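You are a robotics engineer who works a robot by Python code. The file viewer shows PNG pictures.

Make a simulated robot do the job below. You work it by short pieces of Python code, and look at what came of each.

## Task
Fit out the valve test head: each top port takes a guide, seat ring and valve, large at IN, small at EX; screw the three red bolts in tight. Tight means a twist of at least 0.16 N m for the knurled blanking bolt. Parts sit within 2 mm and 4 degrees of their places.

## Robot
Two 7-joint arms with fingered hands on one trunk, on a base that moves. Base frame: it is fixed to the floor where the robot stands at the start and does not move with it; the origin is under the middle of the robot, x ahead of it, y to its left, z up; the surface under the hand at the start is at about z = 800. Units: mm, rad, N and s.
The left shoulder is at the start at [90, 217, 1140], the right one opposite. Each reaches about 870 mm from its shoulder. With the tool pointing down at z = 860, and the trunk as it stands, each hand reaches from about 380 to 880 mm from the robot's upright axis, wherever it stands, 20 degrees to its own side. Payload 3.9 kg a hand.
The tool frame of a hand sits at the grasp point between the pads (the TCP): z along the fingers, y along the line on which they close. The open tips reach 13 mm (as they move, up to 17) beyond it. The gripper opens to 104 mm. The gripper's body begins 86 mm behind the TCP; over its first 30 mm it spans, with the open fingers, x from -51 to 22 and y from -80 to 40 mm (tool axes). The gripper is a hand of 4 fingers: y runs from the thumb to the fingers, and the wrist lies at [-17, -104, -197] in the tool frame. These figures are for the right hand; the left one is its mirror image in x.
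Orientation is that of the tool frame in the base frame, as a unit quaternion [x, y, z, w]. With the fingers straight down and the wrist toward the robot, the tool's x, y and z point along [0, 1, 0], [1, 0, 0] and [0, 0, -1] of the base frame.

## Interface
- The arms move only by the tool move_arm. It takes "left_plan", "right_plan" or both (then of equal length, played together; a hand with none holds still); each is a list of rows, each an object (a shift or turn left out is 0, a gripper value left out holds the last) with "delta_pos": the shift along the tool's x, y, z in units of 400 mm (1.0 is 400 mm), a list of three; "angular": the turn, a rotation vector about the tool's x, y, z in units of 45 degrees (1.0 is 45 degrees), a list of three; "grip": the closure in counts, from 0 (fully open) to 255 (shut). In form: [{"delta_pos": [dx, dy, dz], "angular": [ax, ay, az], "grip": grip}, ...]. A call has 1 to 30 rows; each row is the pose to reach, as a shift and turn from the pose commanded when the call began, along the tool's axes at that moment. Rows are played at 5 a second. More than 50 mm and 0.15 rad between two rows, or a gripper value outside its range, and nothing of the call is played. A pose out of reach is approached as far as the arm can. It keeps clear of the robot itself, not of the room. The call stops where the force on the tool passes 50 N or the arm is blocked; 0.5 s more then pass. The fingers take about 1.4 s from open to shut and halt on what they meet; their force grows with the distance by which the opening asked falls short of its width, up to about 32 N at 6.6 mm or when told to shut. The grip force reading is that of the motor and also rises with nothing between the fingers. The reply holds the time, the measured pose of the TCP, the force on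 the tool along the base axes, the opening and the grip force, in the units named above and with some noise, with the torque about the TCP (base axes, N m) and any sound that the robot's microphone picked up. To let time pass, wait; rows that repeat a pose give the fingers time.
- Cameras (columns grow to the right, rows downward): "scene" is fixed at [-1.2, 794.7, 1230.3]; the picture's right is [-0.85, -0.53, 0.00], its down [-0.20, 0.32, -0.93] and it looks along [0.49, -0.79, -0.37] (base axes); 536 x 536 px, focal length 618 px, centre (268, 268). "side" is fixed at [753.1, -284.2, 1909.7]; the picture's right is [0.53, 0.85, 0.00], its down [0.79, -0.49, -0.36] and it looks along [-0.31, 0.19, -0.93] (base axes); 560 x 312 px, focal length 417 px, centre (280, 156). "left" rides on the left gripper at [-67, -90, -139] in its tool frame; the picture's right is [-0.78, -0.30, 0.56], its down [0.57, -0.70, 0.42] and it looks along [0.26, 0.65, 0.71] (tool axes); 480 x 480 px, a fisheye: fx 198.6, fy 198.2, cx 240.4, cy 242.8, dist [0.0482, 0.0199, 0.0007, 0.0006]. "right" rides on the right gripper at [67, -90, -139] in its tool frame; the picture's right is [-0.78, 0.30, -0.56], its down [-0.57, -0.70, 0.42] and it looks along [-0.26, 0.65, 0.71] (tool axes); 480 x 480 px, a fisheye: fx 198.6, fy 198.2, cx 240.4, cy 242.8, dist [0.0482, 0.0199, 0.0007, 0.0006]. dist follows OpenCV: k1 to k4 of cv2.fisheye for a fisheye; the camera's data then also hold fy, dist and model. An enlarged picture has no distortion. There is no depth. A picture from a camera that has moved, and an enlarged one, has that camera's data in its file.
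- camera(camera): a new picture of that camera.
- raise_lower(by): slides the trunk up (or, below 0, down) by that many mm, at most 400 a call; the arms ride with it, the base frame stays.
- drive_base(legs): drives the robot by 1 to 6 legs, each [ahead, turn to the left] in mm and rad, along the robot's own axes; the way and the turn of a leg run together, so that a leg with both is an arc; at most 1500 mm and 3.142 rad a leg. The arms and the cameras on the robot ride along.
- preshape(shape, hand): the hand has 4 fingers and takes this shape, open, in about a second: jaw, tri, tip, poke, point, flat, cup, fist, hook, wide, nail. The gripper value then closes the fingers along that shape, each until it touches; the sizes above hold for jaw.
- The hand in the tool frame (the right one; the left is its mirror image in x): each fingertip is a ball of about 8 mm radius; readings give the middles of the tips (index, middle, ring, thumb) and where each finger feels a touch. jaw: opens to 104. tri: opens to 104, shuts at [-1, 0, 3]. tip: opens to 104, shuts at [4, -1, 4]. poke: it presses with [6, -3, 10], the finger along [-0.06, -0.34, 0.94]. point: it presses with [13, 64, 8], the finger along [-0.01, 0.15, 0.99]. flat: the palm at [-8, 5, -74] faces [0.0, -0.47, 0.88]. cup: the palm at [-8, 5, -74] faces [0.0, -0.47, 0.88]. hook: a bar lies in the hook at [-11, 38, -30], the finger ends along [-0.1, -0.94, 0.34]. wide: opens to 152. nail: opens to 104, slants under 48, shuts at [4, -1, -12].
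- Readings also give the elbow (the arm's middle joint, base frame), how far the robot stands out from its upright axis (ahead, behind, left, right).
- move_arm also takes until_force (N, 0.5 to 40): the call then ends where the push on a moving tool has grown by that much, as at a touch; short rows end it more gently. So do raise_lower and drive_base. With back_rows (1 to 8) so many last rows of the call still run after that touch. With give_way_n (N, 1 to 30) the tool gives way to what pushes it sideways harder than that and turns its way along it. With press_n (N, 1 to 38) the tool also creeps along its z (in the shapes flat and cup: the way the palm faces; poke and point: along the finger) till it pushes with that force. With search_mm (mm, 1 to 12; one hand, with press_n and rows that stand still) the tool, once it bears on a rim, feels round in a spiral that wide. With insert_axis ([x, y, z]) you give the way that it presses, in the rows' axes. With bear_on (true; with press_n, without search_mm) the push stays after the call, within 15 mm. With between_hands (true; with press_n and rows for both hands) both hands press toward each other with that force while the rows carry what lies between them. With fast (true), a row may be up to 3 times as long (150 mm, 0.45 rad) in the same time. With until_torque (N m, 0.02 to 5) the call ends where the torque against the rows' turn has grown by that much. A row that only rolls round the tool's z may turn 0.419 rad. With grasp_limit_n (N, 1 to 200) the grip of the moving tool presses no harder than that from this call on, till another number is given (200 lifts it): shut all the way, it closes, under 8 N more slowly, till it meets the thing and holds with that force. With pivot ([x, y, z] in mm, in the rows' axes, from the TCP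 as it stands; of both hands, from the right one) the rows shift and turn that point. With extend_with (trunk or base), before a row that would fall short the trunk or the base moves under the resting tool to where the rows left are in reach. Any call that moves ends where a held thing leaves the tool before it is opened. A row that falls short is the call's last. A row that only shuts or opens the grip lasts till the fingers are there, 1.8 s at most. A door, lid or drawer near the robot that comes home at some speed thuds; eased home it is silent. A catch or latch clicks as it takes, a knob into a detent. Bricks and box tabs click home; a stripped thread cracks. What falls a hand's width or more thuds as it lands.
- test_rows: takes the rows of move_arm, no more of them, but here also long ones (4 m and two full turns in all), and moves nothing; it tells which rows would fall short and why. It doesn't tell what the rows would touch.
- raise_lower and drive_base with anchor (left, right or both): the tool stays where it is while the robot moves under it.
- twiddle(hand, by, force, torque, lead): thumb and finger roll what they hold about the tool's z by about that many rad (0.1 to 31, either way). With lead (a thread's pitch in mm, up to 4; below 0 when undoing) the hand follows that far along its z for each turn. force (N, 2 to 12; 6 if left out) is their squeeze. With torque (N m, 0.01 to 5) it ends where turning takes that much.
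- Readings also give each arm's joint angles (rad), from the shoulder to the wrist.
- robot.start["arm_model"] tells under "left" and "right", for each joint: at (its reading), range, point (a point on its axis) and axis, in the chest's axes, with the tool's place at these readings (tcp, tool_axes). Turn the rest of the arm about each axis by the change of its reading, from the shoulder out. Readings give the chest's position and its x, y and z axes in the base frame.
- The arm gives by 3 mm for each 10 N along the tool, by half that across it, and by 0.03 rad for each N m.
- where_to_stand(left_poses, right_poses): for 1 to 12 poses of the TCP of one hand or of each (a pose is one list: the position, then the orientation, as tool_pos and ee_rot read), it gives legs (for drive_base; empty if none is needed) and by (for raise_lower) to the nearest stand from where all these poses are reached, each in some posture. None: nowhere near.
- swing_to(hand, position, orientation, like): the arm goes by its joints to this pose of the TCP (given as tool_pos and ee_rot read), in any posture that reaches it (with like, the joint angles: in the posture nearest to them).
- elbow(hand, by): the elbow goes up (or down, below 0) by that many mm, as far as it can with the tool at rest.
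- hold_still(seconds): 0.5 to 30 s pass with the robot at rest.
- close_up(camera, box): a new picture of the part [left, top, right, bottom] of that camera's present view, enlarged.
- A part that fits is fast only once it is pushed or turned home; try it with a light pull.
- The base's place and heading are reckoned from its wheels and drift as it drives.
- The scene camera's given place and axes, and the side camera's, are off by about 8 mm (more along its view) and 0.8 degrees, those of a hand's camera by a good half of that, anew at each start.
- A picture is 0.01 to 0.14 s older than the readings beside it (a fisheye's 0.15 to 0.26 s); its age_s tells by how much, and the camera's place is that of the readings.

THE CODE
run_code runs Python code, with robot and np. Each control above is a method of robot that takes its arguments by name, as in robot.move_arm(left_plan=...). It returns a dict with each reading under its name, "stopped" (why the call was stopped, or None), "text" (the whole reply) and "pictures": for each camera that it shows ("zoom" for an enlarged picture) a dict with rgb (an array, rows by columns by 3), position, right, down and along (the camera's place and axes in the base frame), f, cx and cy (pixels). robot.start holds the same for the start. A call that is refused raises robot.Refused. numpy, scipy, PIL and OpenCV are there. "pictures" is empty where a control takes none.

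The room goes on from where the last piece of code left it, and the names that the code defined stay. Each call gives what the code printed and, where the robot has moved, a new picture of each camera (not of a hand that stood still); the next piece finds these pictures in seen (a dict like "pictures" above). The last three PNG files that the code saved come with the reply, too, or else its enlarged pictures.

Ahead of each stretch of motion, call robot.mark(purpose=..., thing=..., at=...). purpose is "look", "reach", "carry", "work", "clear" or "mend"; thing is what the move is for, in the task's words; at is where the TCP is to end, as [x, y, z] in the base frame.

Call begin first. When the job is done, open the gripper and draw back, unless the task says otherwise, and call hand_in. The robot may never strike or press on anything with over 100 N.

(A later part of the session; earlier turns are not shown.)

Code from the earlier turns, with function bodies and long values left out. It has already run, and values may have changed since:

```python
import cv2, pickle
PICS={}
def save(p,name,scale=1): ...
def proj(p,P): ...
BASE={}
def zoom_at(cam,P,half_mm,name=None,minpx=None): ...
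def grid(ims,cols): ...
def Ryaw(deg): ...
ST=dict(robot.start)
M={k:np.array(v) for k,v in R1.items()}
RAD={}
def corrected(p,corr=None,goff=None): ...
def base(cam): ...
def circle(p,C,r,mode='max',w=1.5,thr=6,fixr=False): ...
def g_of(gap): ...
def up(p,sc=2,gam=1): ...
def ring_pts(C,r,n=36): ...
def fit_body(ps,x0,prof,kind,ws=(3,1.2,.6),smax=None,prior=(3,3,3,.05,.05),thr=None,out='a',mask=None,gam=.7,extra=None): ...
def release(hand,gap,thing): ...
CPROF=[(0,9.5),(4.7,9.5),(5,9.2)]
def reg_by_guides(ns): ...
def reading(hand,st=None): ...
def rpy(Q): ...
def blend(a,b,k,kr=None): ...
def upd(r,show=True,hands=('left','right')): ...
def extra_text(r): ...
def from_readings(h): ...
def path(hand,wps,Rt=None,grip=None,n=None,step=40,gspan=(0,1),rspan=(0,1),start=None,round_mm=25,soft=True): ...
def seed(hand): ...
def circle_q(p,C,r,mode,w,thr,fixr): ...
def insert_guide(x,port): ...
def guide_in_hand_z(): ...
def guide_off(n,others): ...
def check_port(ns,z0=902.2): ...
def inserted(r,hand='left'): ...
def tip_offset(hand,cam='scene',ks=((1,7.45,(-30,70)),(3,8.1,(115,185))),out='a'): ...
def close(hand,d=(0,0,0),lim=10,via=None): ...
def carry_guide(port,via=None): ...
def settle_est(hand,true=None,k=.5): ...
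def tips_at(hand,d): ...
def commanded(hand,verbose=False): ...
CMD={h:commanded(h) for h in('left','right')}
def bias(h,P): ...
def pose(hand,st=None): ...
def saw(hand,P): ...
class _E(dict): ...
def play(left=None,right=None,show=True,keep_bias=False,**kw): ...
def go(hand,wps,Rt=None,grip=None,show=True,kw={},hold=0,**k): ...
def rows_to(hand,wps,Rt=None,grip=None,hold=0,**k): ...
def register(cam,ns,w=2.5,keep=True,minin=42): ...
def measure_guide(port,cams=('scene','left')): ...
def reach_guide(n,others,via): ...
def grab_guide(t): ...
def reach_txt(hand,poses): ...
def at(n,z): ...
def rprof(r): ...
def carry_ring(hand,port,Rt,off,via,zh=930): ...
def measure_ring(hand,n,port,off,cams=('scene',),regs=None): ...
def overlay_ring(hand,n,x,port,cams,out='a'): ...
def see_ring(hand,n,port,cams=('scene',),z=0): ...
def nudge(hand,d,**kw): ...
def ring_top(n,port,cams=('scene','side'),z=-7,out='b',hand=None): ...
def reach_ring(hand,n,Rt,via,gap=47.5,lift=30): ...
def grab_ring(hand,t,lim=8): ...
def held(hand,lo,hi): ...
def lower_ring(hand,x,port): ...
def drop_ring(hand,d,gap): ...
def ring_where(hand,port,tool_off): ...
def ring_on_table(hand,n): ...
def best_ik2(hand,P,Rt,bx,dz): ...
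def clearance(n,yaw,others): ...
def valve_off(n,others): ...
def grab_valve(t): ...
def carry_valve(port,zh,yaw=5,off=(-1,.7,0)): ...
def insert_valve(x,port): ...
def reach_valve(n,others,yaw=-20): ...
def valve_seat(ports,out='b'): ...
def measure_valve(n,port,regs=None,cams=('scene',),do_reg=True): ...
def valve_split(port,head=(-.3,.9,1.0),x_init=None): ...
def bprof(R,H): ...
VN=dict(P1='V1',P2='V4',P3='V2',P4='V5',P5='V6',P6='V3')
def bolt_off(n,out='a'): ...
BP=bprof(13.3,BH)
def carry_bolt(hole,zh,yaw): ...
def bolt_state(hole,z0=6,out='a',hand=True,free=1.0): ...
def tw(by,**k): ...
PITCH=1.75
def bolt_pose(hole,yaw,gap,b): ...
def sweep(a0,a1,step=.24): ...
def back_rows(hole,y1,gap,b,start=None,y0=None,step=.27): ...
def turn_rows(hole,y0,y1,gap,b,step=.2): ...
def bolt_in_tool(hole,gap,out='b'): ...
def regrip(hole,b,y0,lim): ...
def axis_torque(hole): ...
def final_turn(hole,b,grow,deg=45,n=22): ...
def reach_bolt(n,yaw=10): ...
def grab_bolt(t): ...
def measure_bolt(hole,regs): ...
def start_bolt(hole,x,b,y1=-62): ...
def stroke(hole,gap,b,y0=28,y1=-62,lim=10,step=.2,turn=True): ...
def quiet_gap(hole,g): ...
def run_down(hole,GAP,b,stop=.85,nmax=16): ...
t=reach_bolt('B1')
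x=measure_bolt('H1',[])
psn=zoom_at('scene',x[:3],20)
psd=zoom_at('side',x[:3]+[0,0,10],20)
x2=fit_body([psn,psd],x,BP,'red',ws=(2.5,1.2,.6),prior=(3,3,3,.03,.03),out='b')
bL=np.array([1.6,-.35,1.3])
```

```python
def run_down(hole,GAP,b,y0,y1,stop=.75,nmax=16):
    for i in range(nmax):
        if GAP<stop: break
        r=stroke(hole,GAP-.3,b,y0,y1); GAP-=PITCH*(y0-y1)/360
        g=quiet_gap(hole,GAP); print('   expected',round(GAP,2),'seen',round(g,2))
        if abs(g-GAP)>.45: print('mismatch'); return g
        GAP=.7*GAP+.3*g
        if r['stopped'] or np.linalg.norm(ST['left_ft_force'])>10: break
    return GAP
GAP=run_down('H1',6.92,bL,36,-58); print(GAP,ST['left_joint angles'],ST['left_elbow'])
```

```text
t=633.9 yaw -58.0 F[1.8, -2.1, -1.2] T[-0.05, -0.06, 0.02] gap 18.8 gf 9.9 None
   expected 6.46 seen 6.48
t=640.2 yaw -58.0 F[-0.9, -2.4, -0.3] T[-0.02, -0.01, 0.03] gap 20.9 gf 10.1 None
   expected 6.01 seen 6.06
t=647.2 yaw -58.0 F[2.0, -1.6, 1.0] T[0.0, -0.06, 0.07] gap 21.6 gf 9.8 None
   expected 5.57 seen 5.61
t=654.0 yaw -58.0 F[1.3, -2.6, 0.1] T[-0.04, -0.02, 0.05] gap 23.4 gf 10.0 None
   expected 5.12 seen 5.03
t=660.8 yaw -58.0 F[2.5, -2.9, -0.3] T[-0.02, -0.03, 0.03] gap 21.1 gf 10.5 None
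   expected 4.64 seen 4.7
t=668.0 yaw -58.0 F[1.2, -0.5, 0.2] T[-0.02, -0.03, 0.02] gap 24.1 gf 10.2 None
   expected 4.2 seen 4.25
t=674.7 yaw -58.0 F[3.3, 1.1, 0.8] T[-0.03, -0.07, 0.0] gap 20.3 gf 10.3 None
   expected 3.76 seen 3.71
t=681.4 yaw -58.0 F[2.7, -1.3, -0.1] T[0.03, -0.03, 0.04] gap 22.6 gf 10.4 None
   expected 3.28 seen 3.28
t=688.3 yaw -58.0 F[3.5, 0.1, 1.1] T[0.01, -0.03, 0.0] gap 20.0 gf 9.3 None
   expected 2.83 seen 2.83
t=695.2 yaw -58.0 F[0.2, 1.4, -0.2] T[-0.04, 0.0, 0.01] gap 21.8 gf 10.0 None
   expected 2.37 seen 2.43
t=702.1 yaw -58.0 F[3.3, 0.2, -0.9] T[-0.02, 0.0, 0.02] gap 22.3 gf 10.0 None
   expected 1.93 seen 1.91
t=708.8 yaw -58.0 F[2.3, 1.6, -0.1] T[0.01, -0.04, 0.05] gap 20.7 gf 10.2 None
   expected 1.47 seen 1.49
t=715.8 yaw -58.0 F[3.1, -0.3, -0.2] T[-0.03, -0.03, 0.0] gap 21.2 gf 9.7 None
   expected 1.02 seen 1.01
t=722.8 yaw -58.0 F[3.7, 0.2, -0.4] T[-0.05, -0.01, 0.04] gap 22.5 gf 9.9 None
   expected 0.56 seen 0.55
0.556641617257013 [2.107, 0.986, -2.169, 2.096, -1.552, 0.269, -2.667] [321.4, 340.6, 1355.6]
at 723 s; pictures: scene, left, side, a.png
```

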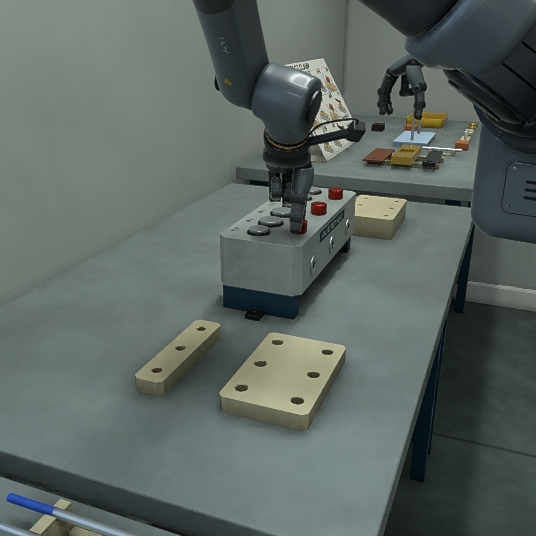

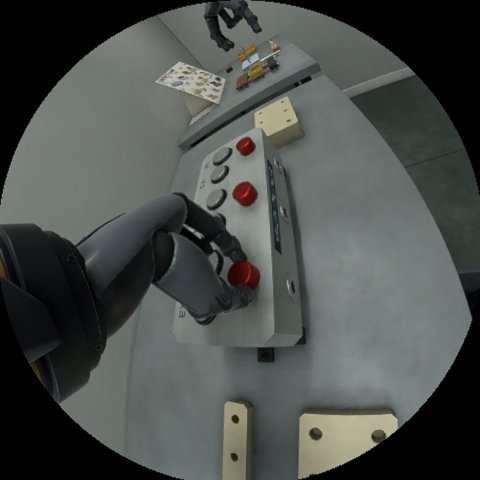

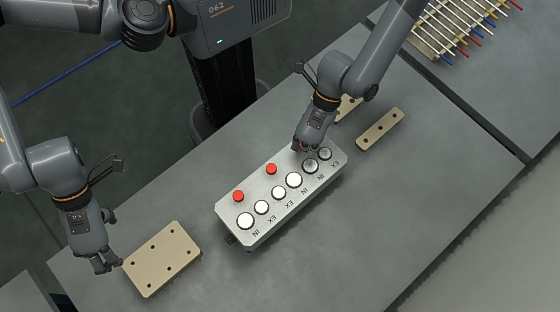

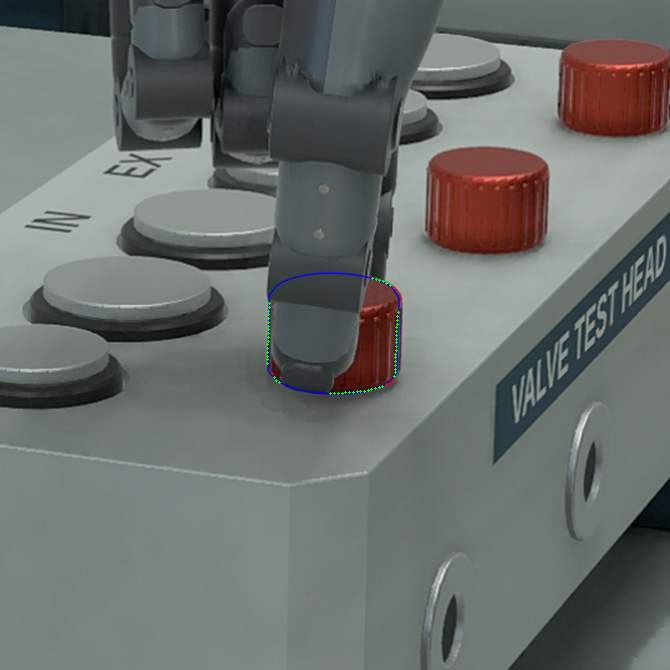

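```python
r=stroke('H1',.2,bL,y0=36,lim=22,turn=False); t0=axis_torque('H1'); print('axis torque',t0,ST['left_fingertips'],ST.get('left_touch'))
r=final_turn('H1',bL,float(np.clip(.245-t0,.12,.22)),deg=94,n=28)
print([l for l in r['text'].split('\n') if not l.startswith(('left_','right_','clock','trunk','robot','stands','chest'))]); print(quiet_gap('H1',.3))
```

```text
t=727.3 yaw 36.0 F[2.1, -1.4, 0.7] T[0.02, -0.09, -0.02] gap 17.6 gf 22.2 None
axis torque -0.02521603984288055 [[-7.8, 16.9, 3.6], [11.2, -2.8, -50.7], [29.7, -7.2, -59.4], [1.5, -16.4, 1.5]] [[-7.2, 13.5, 4.3], None, None, [1.5, -12.4, 2.2]]
  (commanded pose read back) [434.42  -6.21 935.42]
t=731.2 stop=stopped in row 12 (left hand): the torque grew by the amount asked; the commanded pose is now the measured one
 left: read [434.3  -5.4 936.2] [-0.08 -0.24  1.05] est [436.56  -6.94 936.18] [ 0.01 -0.07  0.76] F[0.9, 1.1, 0.2] T[-0.03, 0.02, 0.21] gap 17.9 gf 21.6
  >> ['stopped in row 12 (left hand): the torque grew by the amount asked; the commanded pose is now the measured one']
turned 35.2 axis torque 0.207 [[-7.8, 16.9, 3.6], [10.9, -2.6, -57.1], [30.1, -3.7, -64.1], [-0.3, -17.8, 3.1]] [[-8.6, 12.7, 4.2], None, None, [-1.2, -12.9, 3.2]]
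["left joints allow a turn about the tool's z of: [0.873, -5.236]", 'stopped in row 12 (left hand): the torque grew by the amount asked; the commanded pose is now the measured one']
0.2647059769054749
at 731 s; pictures: scene, left, side, a.png
```

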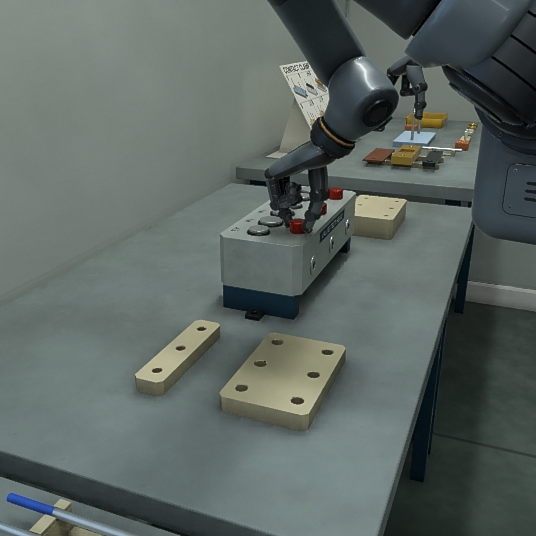

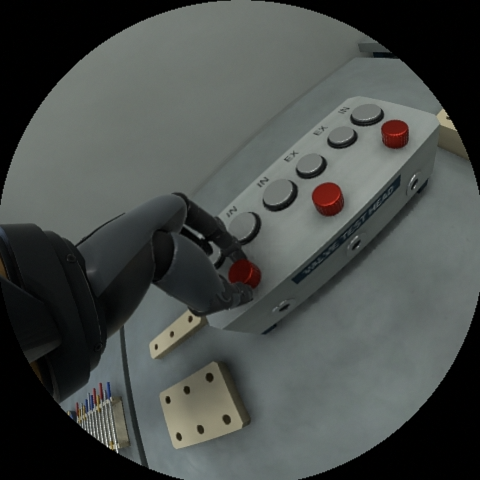

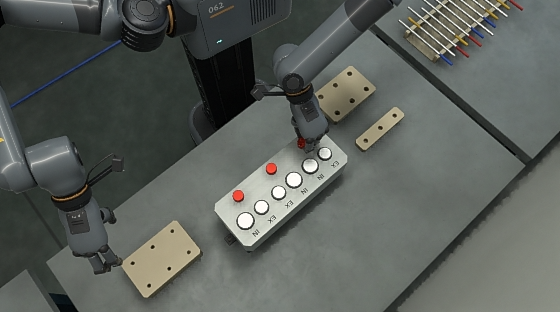

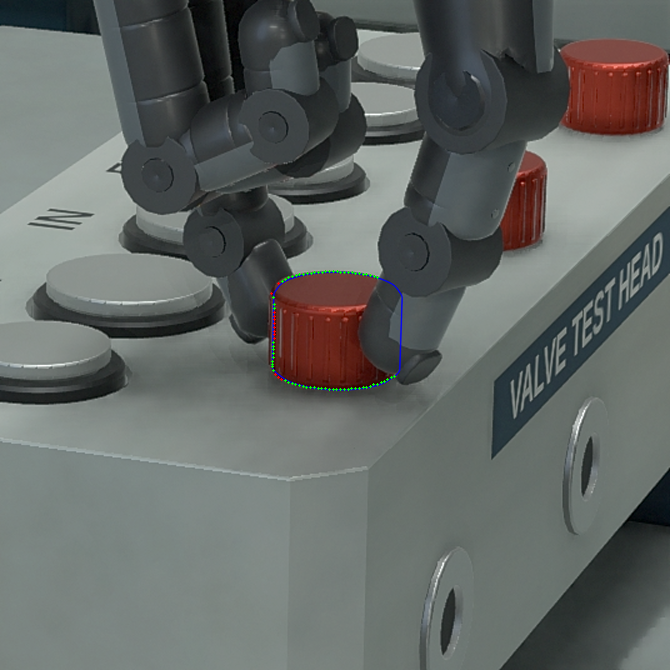

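```python
r=final_turn('H1',bL,.08,deg=5.5,n=4)
print([l for l in r['text'].split('\n') if not l.startswith(('left_','right_','clock','trunk','robot','stands','chest'))])
```

```text
t=732.6 stop=None
 left: read [434.4  -4.9 935.8] [ 0.09 -0.24 -4.13] est [436.98  -7.01 936.18] [ 0.    0.   -4.74] F[-0.2, 1.0, 3.3] T[0.03, 0.0, 0.29] gap 17.9 gf 21.8
turned 5.5 axis torque 0.292 [[-7.8, 16.9, 3.6], [10.9, -2.6, -57.1], [30.1, -3.7, -64.1], [-1.2, -18.1, 3.1]] [[-7.9, 13.1, 3.4], None, None, [-2.0, -12.6, 2.5]]
["left joints allow a turn about the tool's z of: [0.698, -5.411]"]
at 733 s; pictures: scene, left, side
```

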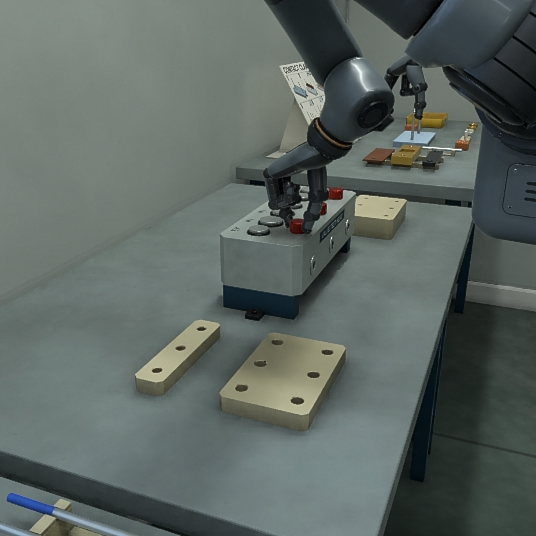

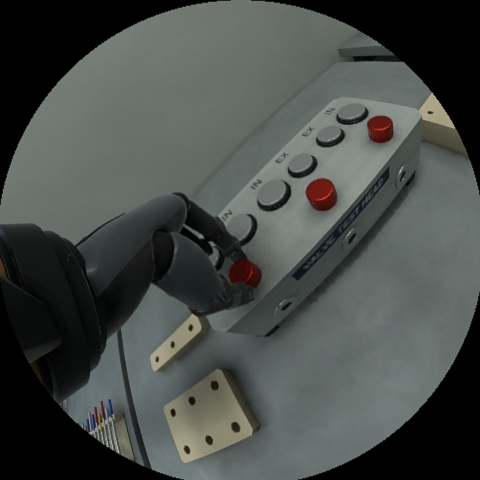

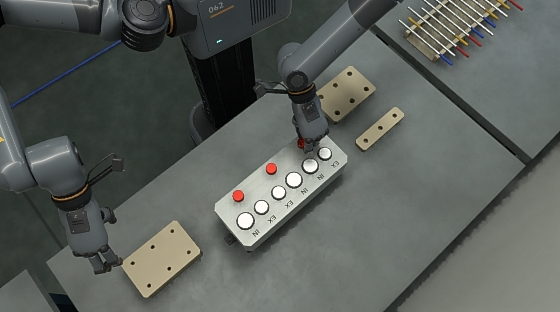

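```python
P,Q=pose('left'); Pp=np.array([450,300,1060.])
release('left',42,'red bolt')
robot.mark(purpose='clear',thing='red bolt',at=Pp.tolist())
go('left',[P+[0,0,70],Pp],Ryaw(10),grip=g_of(80),step=42,rspan=(.2,.9),gspan=(.25,.8),round_mm=40,hold=1)
for h in('H1','H2','H3'): print(h,end=''); bolt_state(h,0,out=None)
base('scene'); base('side')
for port,n in VN.items():
    pd=zoom_at('side',M[port],28); c=circle(pd,M[port]+[0,0,6.7],RAD[n],'dn',1.5,4,False)
    print(port,'valve centre - port',c[0][:2]-M[port][:2],'radius',round(c[1],2))
C=(M['P3']+M['P4'])/2+[-20,0,0]
save(up(zoom_at('scene',C,115),2,.75),'a'); save(up(zoom_at('side',C,150),2.5,.9),'b')
s0=robot.start['pictures']; 
save(grid([cv2.resize(np.array(s0['side']['rgb']),None,fx=1.7,fy=1.7),cv2.resize(BASE['side']['rgb'],None,fx=1.7,fy=1.7)],2),'c')
```

```text
t=738.0 stop=None
 left: read [ 446.4  300.4 1058.1] [-0.25 -0.06 10.14] est [ 450.  300. 1060.] [ 0.  0. 10.] F[-0.2, -0.5, -0.7] T[0.01, 0.04, -0.02] gap 78.5 gf 0.0
H1 fit [435.16 -11.62 920.64] lean deg [ 0.01 -0.06] sd [0.08 0.13 0.05] [0.25 0.2 ] [('scene', 101, 109, np.float64(-0.01))]
 gap under the head 0.26 off [-0.26 -0.15] | TCP est over the top 139.6
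H2 fit [ 453.2  -115.26  920.6 ] lean deg [ 0.18 -0.08] sd [0.1  0.14 0.05] [0.29 0.22] [('scene', 71, 76, np.float64(0.01))]
 gap under the head 0.22 off [0.01 0.02] | TCP est over the top 139.6
H3 fit [ 471.1  -218.88  920.67] lean deg [-0.08 -0.13] sd [0.08 0.14 0.05] [0.27 0.22] [('scene', 92, 96, np.float64(0.04))]
 gap under the head 0.28 off [0.15 0.09] | TCP est over the top 139.6
P1 valve centre - port [0.13 0.13] radius 14.55
P2 valve centre - port [-0.33 -0.04] radius 17.51
P3 valve centre - port [ 0.42 -0.3 ] radius 17.51
P4 valve centre - port [-0.2   0.18] radius 14.52
P5 valve centre - port [-0.25  0.21] radius 14.52
P6 valve centre - port [-0.25 -0.17] radius 17.54
at 738 s; pictures: scene, left, side, a.png, b.png, c.png
```

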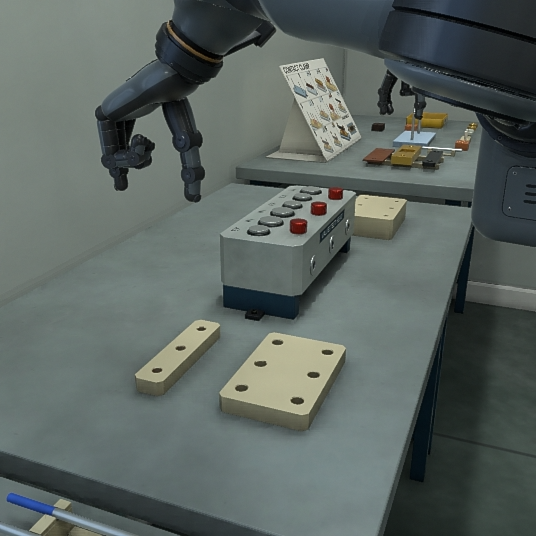

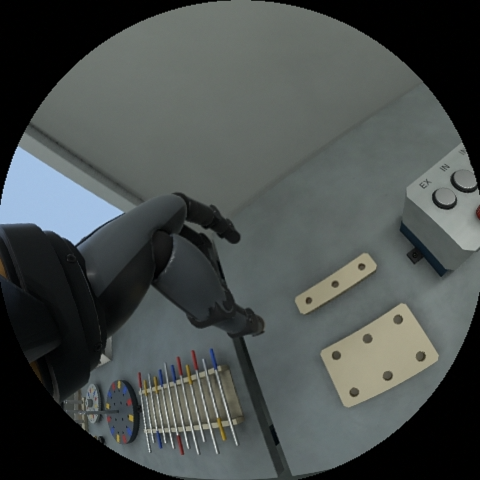

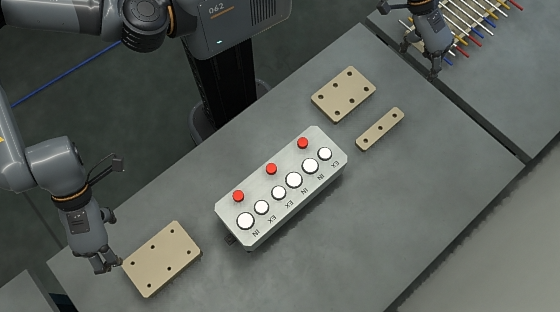

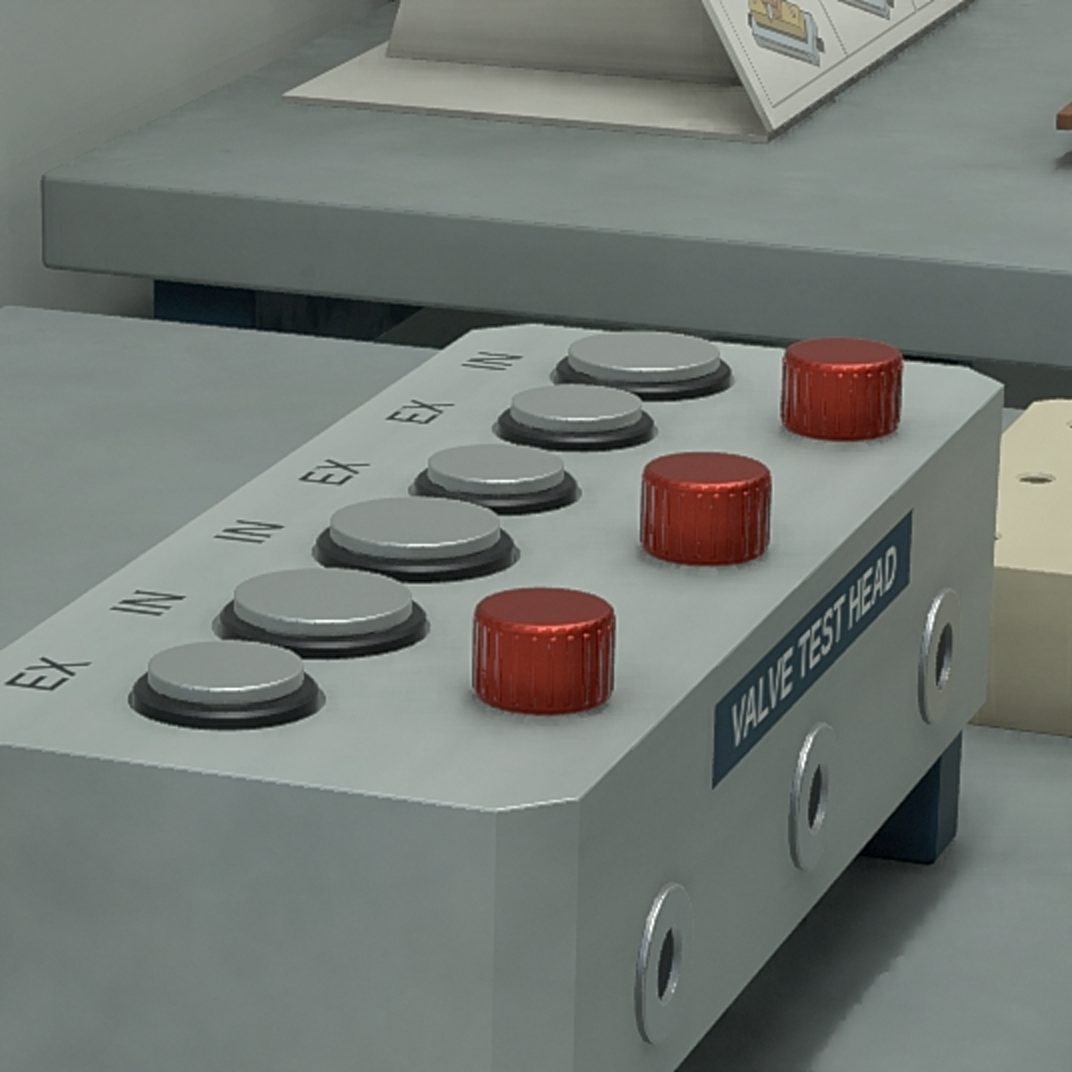

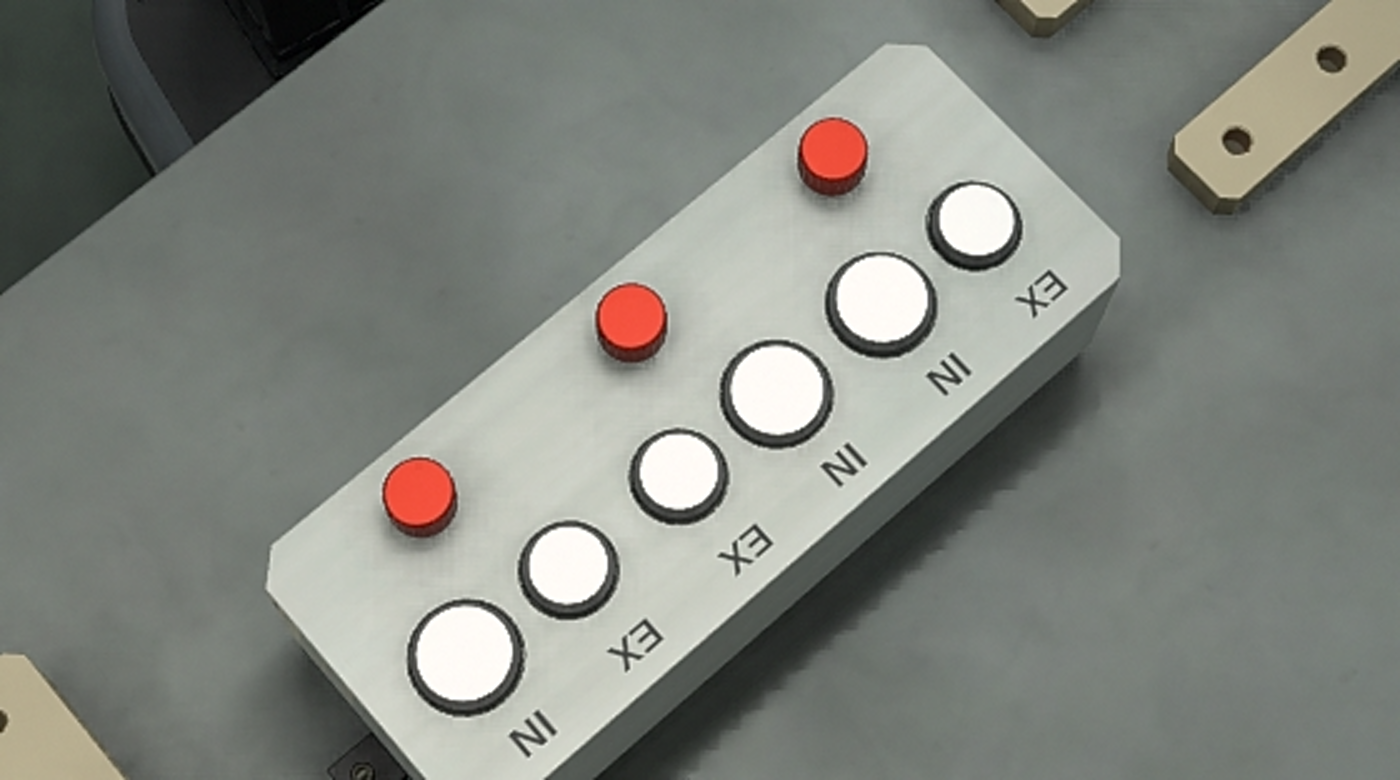

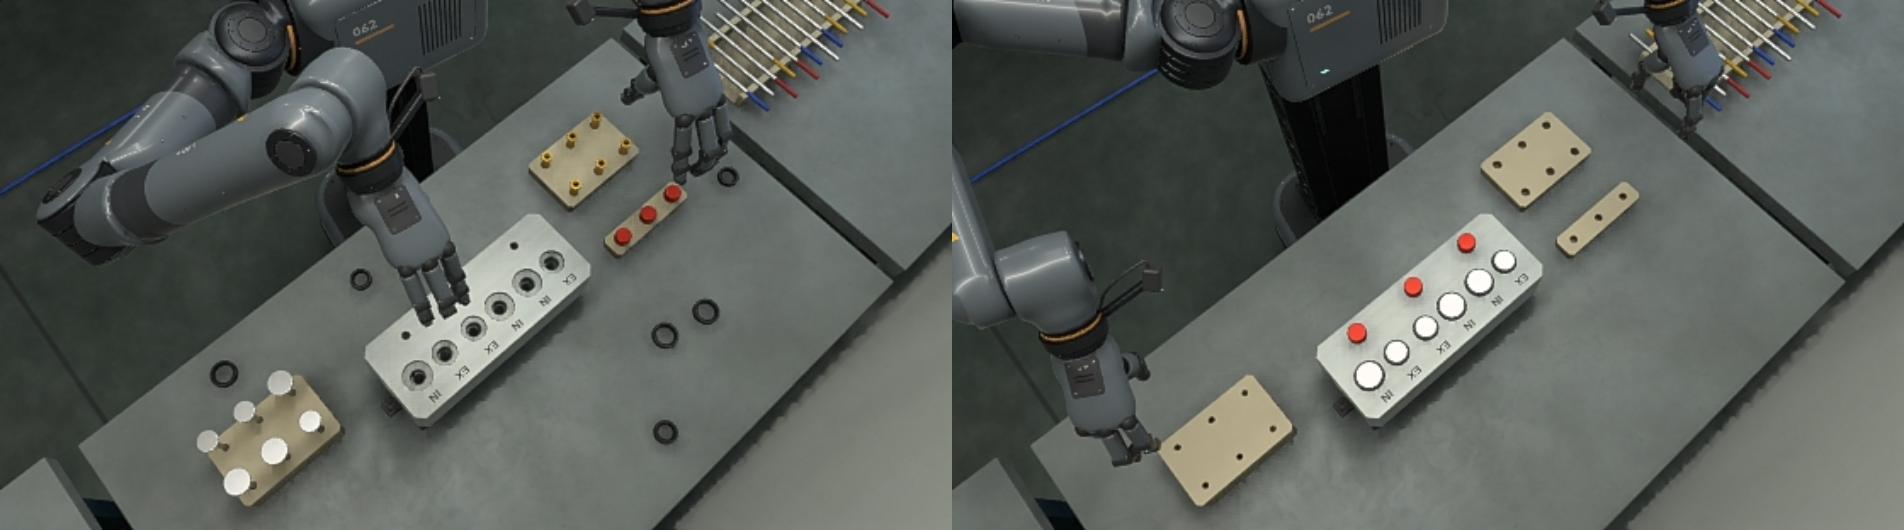

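```python
print(type(PICS), list(PICS)[:80] if isinstance(PICS,dict) else len(PICS)); print(CPROF)
cands=[]
for k,p in (PICS.items() if isinstance(PICS,dict) else enumerate(PICS)):
    if isinstance(p,dict) and 'rgb' in p and 'cam' in p and p['f']>700:
        q=corrected(p); H_,W_=p['rgb'].shape[:2]
        for n in('P1','P2','P3','P4','P5','P6'):
            u,v=proj(q,M[n])[0]; d=M[n]-q['position']
            if d@q['along']>0 and 40<u<W_-40 and 40<v<H_-40: cands.append((k,p['cam'],n,round(p['f']/np.linalg.norm(d),1)))
print(cands)
```

```text
<class 'dict'> ['side_h1', 'side_h2', 'side_v', 'side_g', 'side_r', 'scene_g', 'scene_v', 'scene_b', 'scene_h', 'scene_s', 'r_h1', 'r_h2', 'l_h', 'l_g', 'r_v', 'tip_scene', 'tip_left', 'tip_side', 'last_scene', 'last_left', 'last_side', 'last_right']
[(0, 9.5), (4.7, 9.5), (5, 9.2)]
[('side_h1', 'side', 'P4', np.float64(2.4)), ('side_h1', 'side', 'P5', np.float64(2.5)), ('side_h2', 'side', 'P1', np.float64(2.4)), ('side_h2', 'side', 'P2', np.float64(2.4)), ('side_h2', 'side', 'P3', np.float64(2.4)), ('scene_h', 'scene', 'P1', np.float64(2.5)), ('scene_h', 'scene', 'P2', np.float64(2.4)), ('scene_h', 'scene', 'P3', np.float64(2.2)), ('scene_h', 'scene', 'P4', np.float64(2.2)), ('scene_h', 'scene', 'P5', np.float64(2.1)), ('scene_h', 'scene', 'P6', np.float64(2.0)), ('r_h2', 'right', 'P3', np.float64(1.9)), ('r_h2', 'right', 'P4', np.float64(1.9)), ('r_h2', 'right', 'P5', np.float64(1.8)), ('r_h2', 'right', 'P6', np.float64(1.8)), ('tip_scene', 'scene', 'P1', np.float64(3.8)), ('tip_scene', 'scene', 'P2', np.float64(3.7)), ('tip_scene', 'scene', 'P3', np.float64(3.5)), ('last_scene', 'scene', 'P5', np.float64(3.2)), ('last_scene', 'scene', 'P6', np.float64(3.1)), ('last_left', 'left', 'P5', np.float64(4.6)), ('last_side', 'side',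 'P1', np.float64(2.4)), ('last_side', 'side', 'P2', np.float64(2.4))]
at 738 s; pictures: none, as the robot has not moved
```

```python
ims=[]
for k,n in(('tip_scene','P1'),('tip_scene','P2'),('r_h2','P4'),('r_h2','P5'),('r_h2','P6'),('side_h2','P2')):
    p=PICS[k]; q=corrected(p); s=4; im=up(p,s,.75); ppm=p['f']/np.linalg.norm(M[n]-q['position']); rr=RAD[n]-1.0
    for dz,r_,col in((0,RAD[n],(0,0,255)),(-7,rr,(0,255,0)),(-10,rr,(255,0,0))):
        for u,v in proj(q,ring_pts(M[n]+[0,0,dz],r_,28)): cv2.circle(im,(int(u*s),int(v*s)),1,col,-1)
    u,v=proj(q,M[n])[0]*s; h=int(30*ppm*s)
    ims.append(cv2.resize(im[max(0,int(v)-h):int(v)+h,max(0,int(u)-h):int(u)+h],(620,620),interpolation=cv2.INTER_CUBIC))
save(grid(ims,3),'a')
```

```text
at 738 s; pictures: a.png
```

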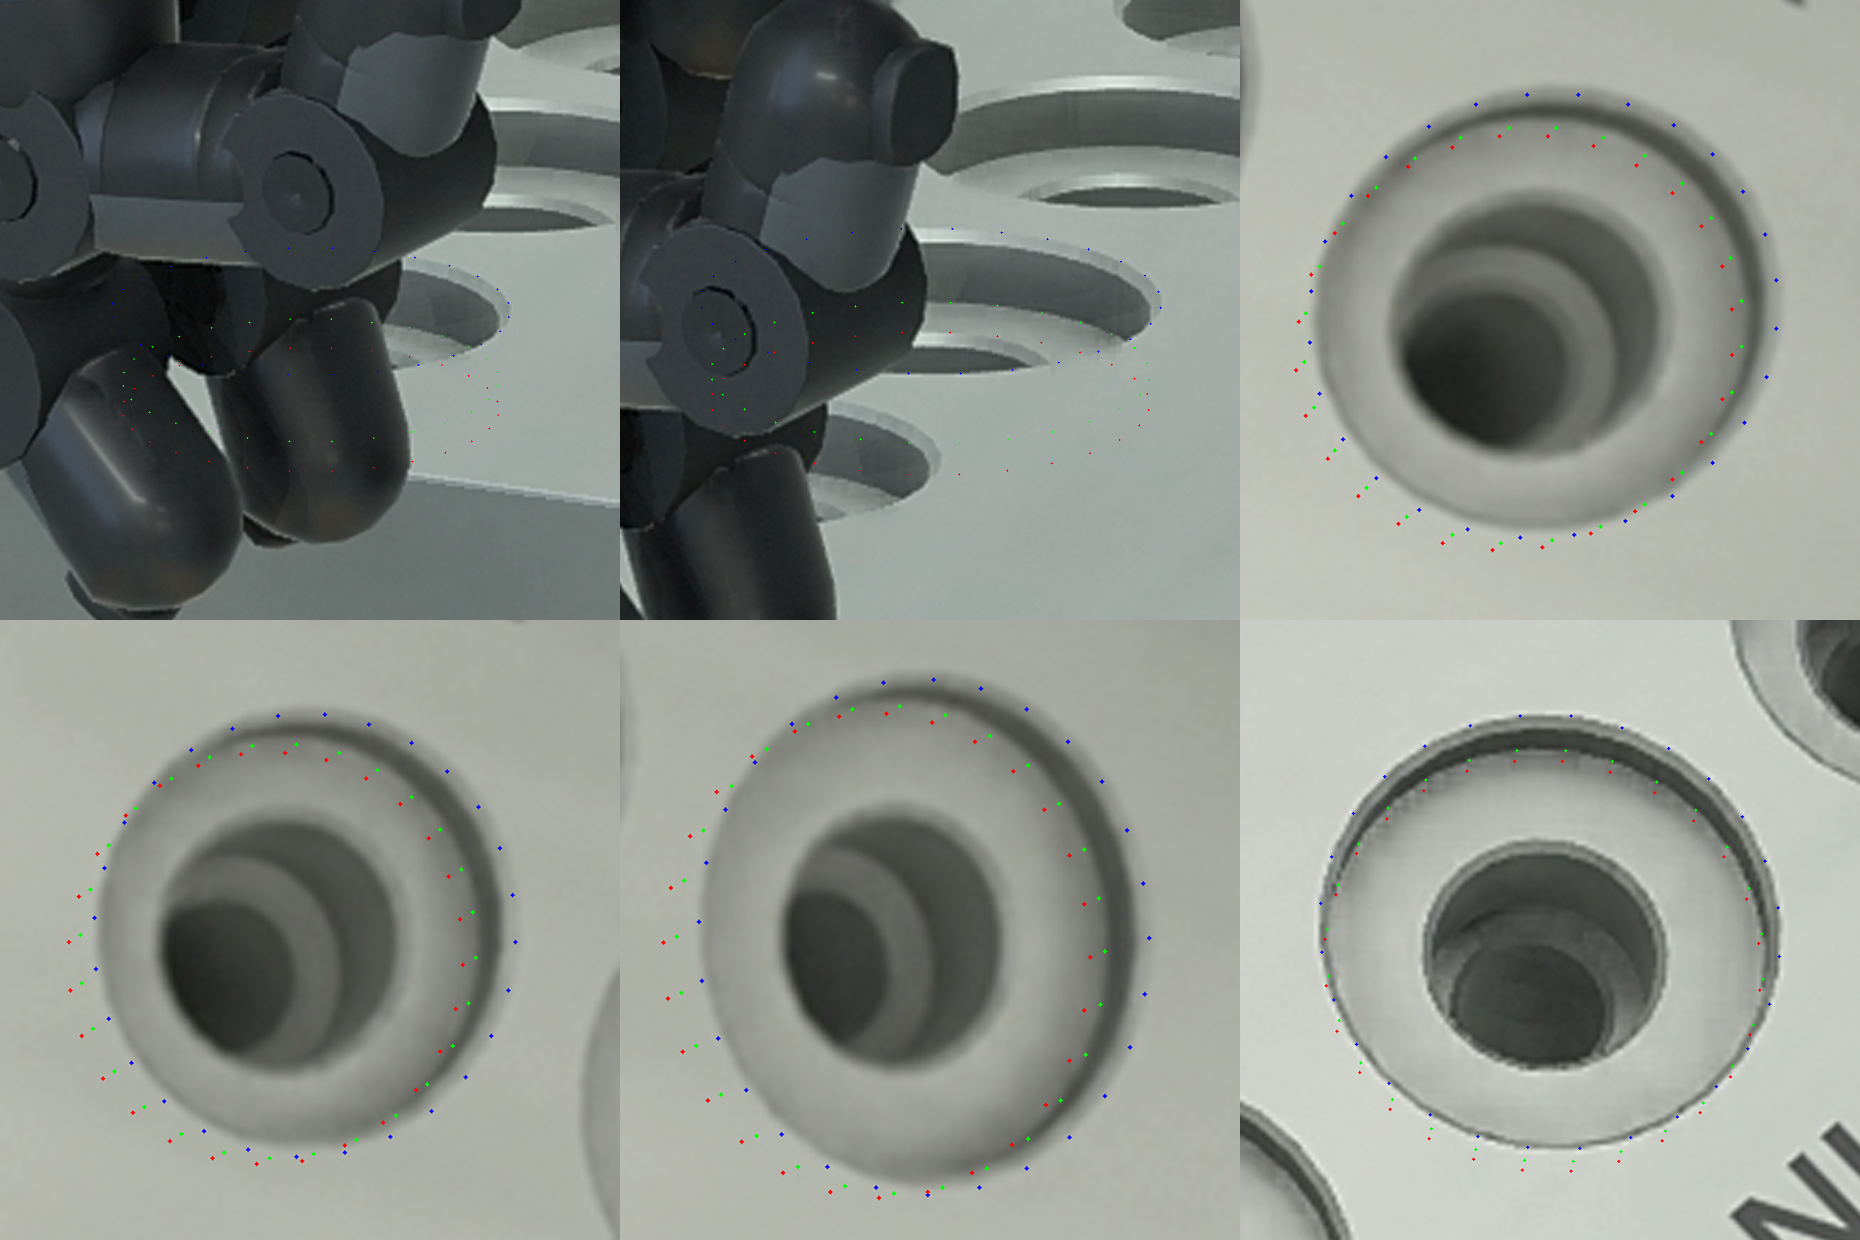

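Request:
hand_in()

```text
Handed in.
```

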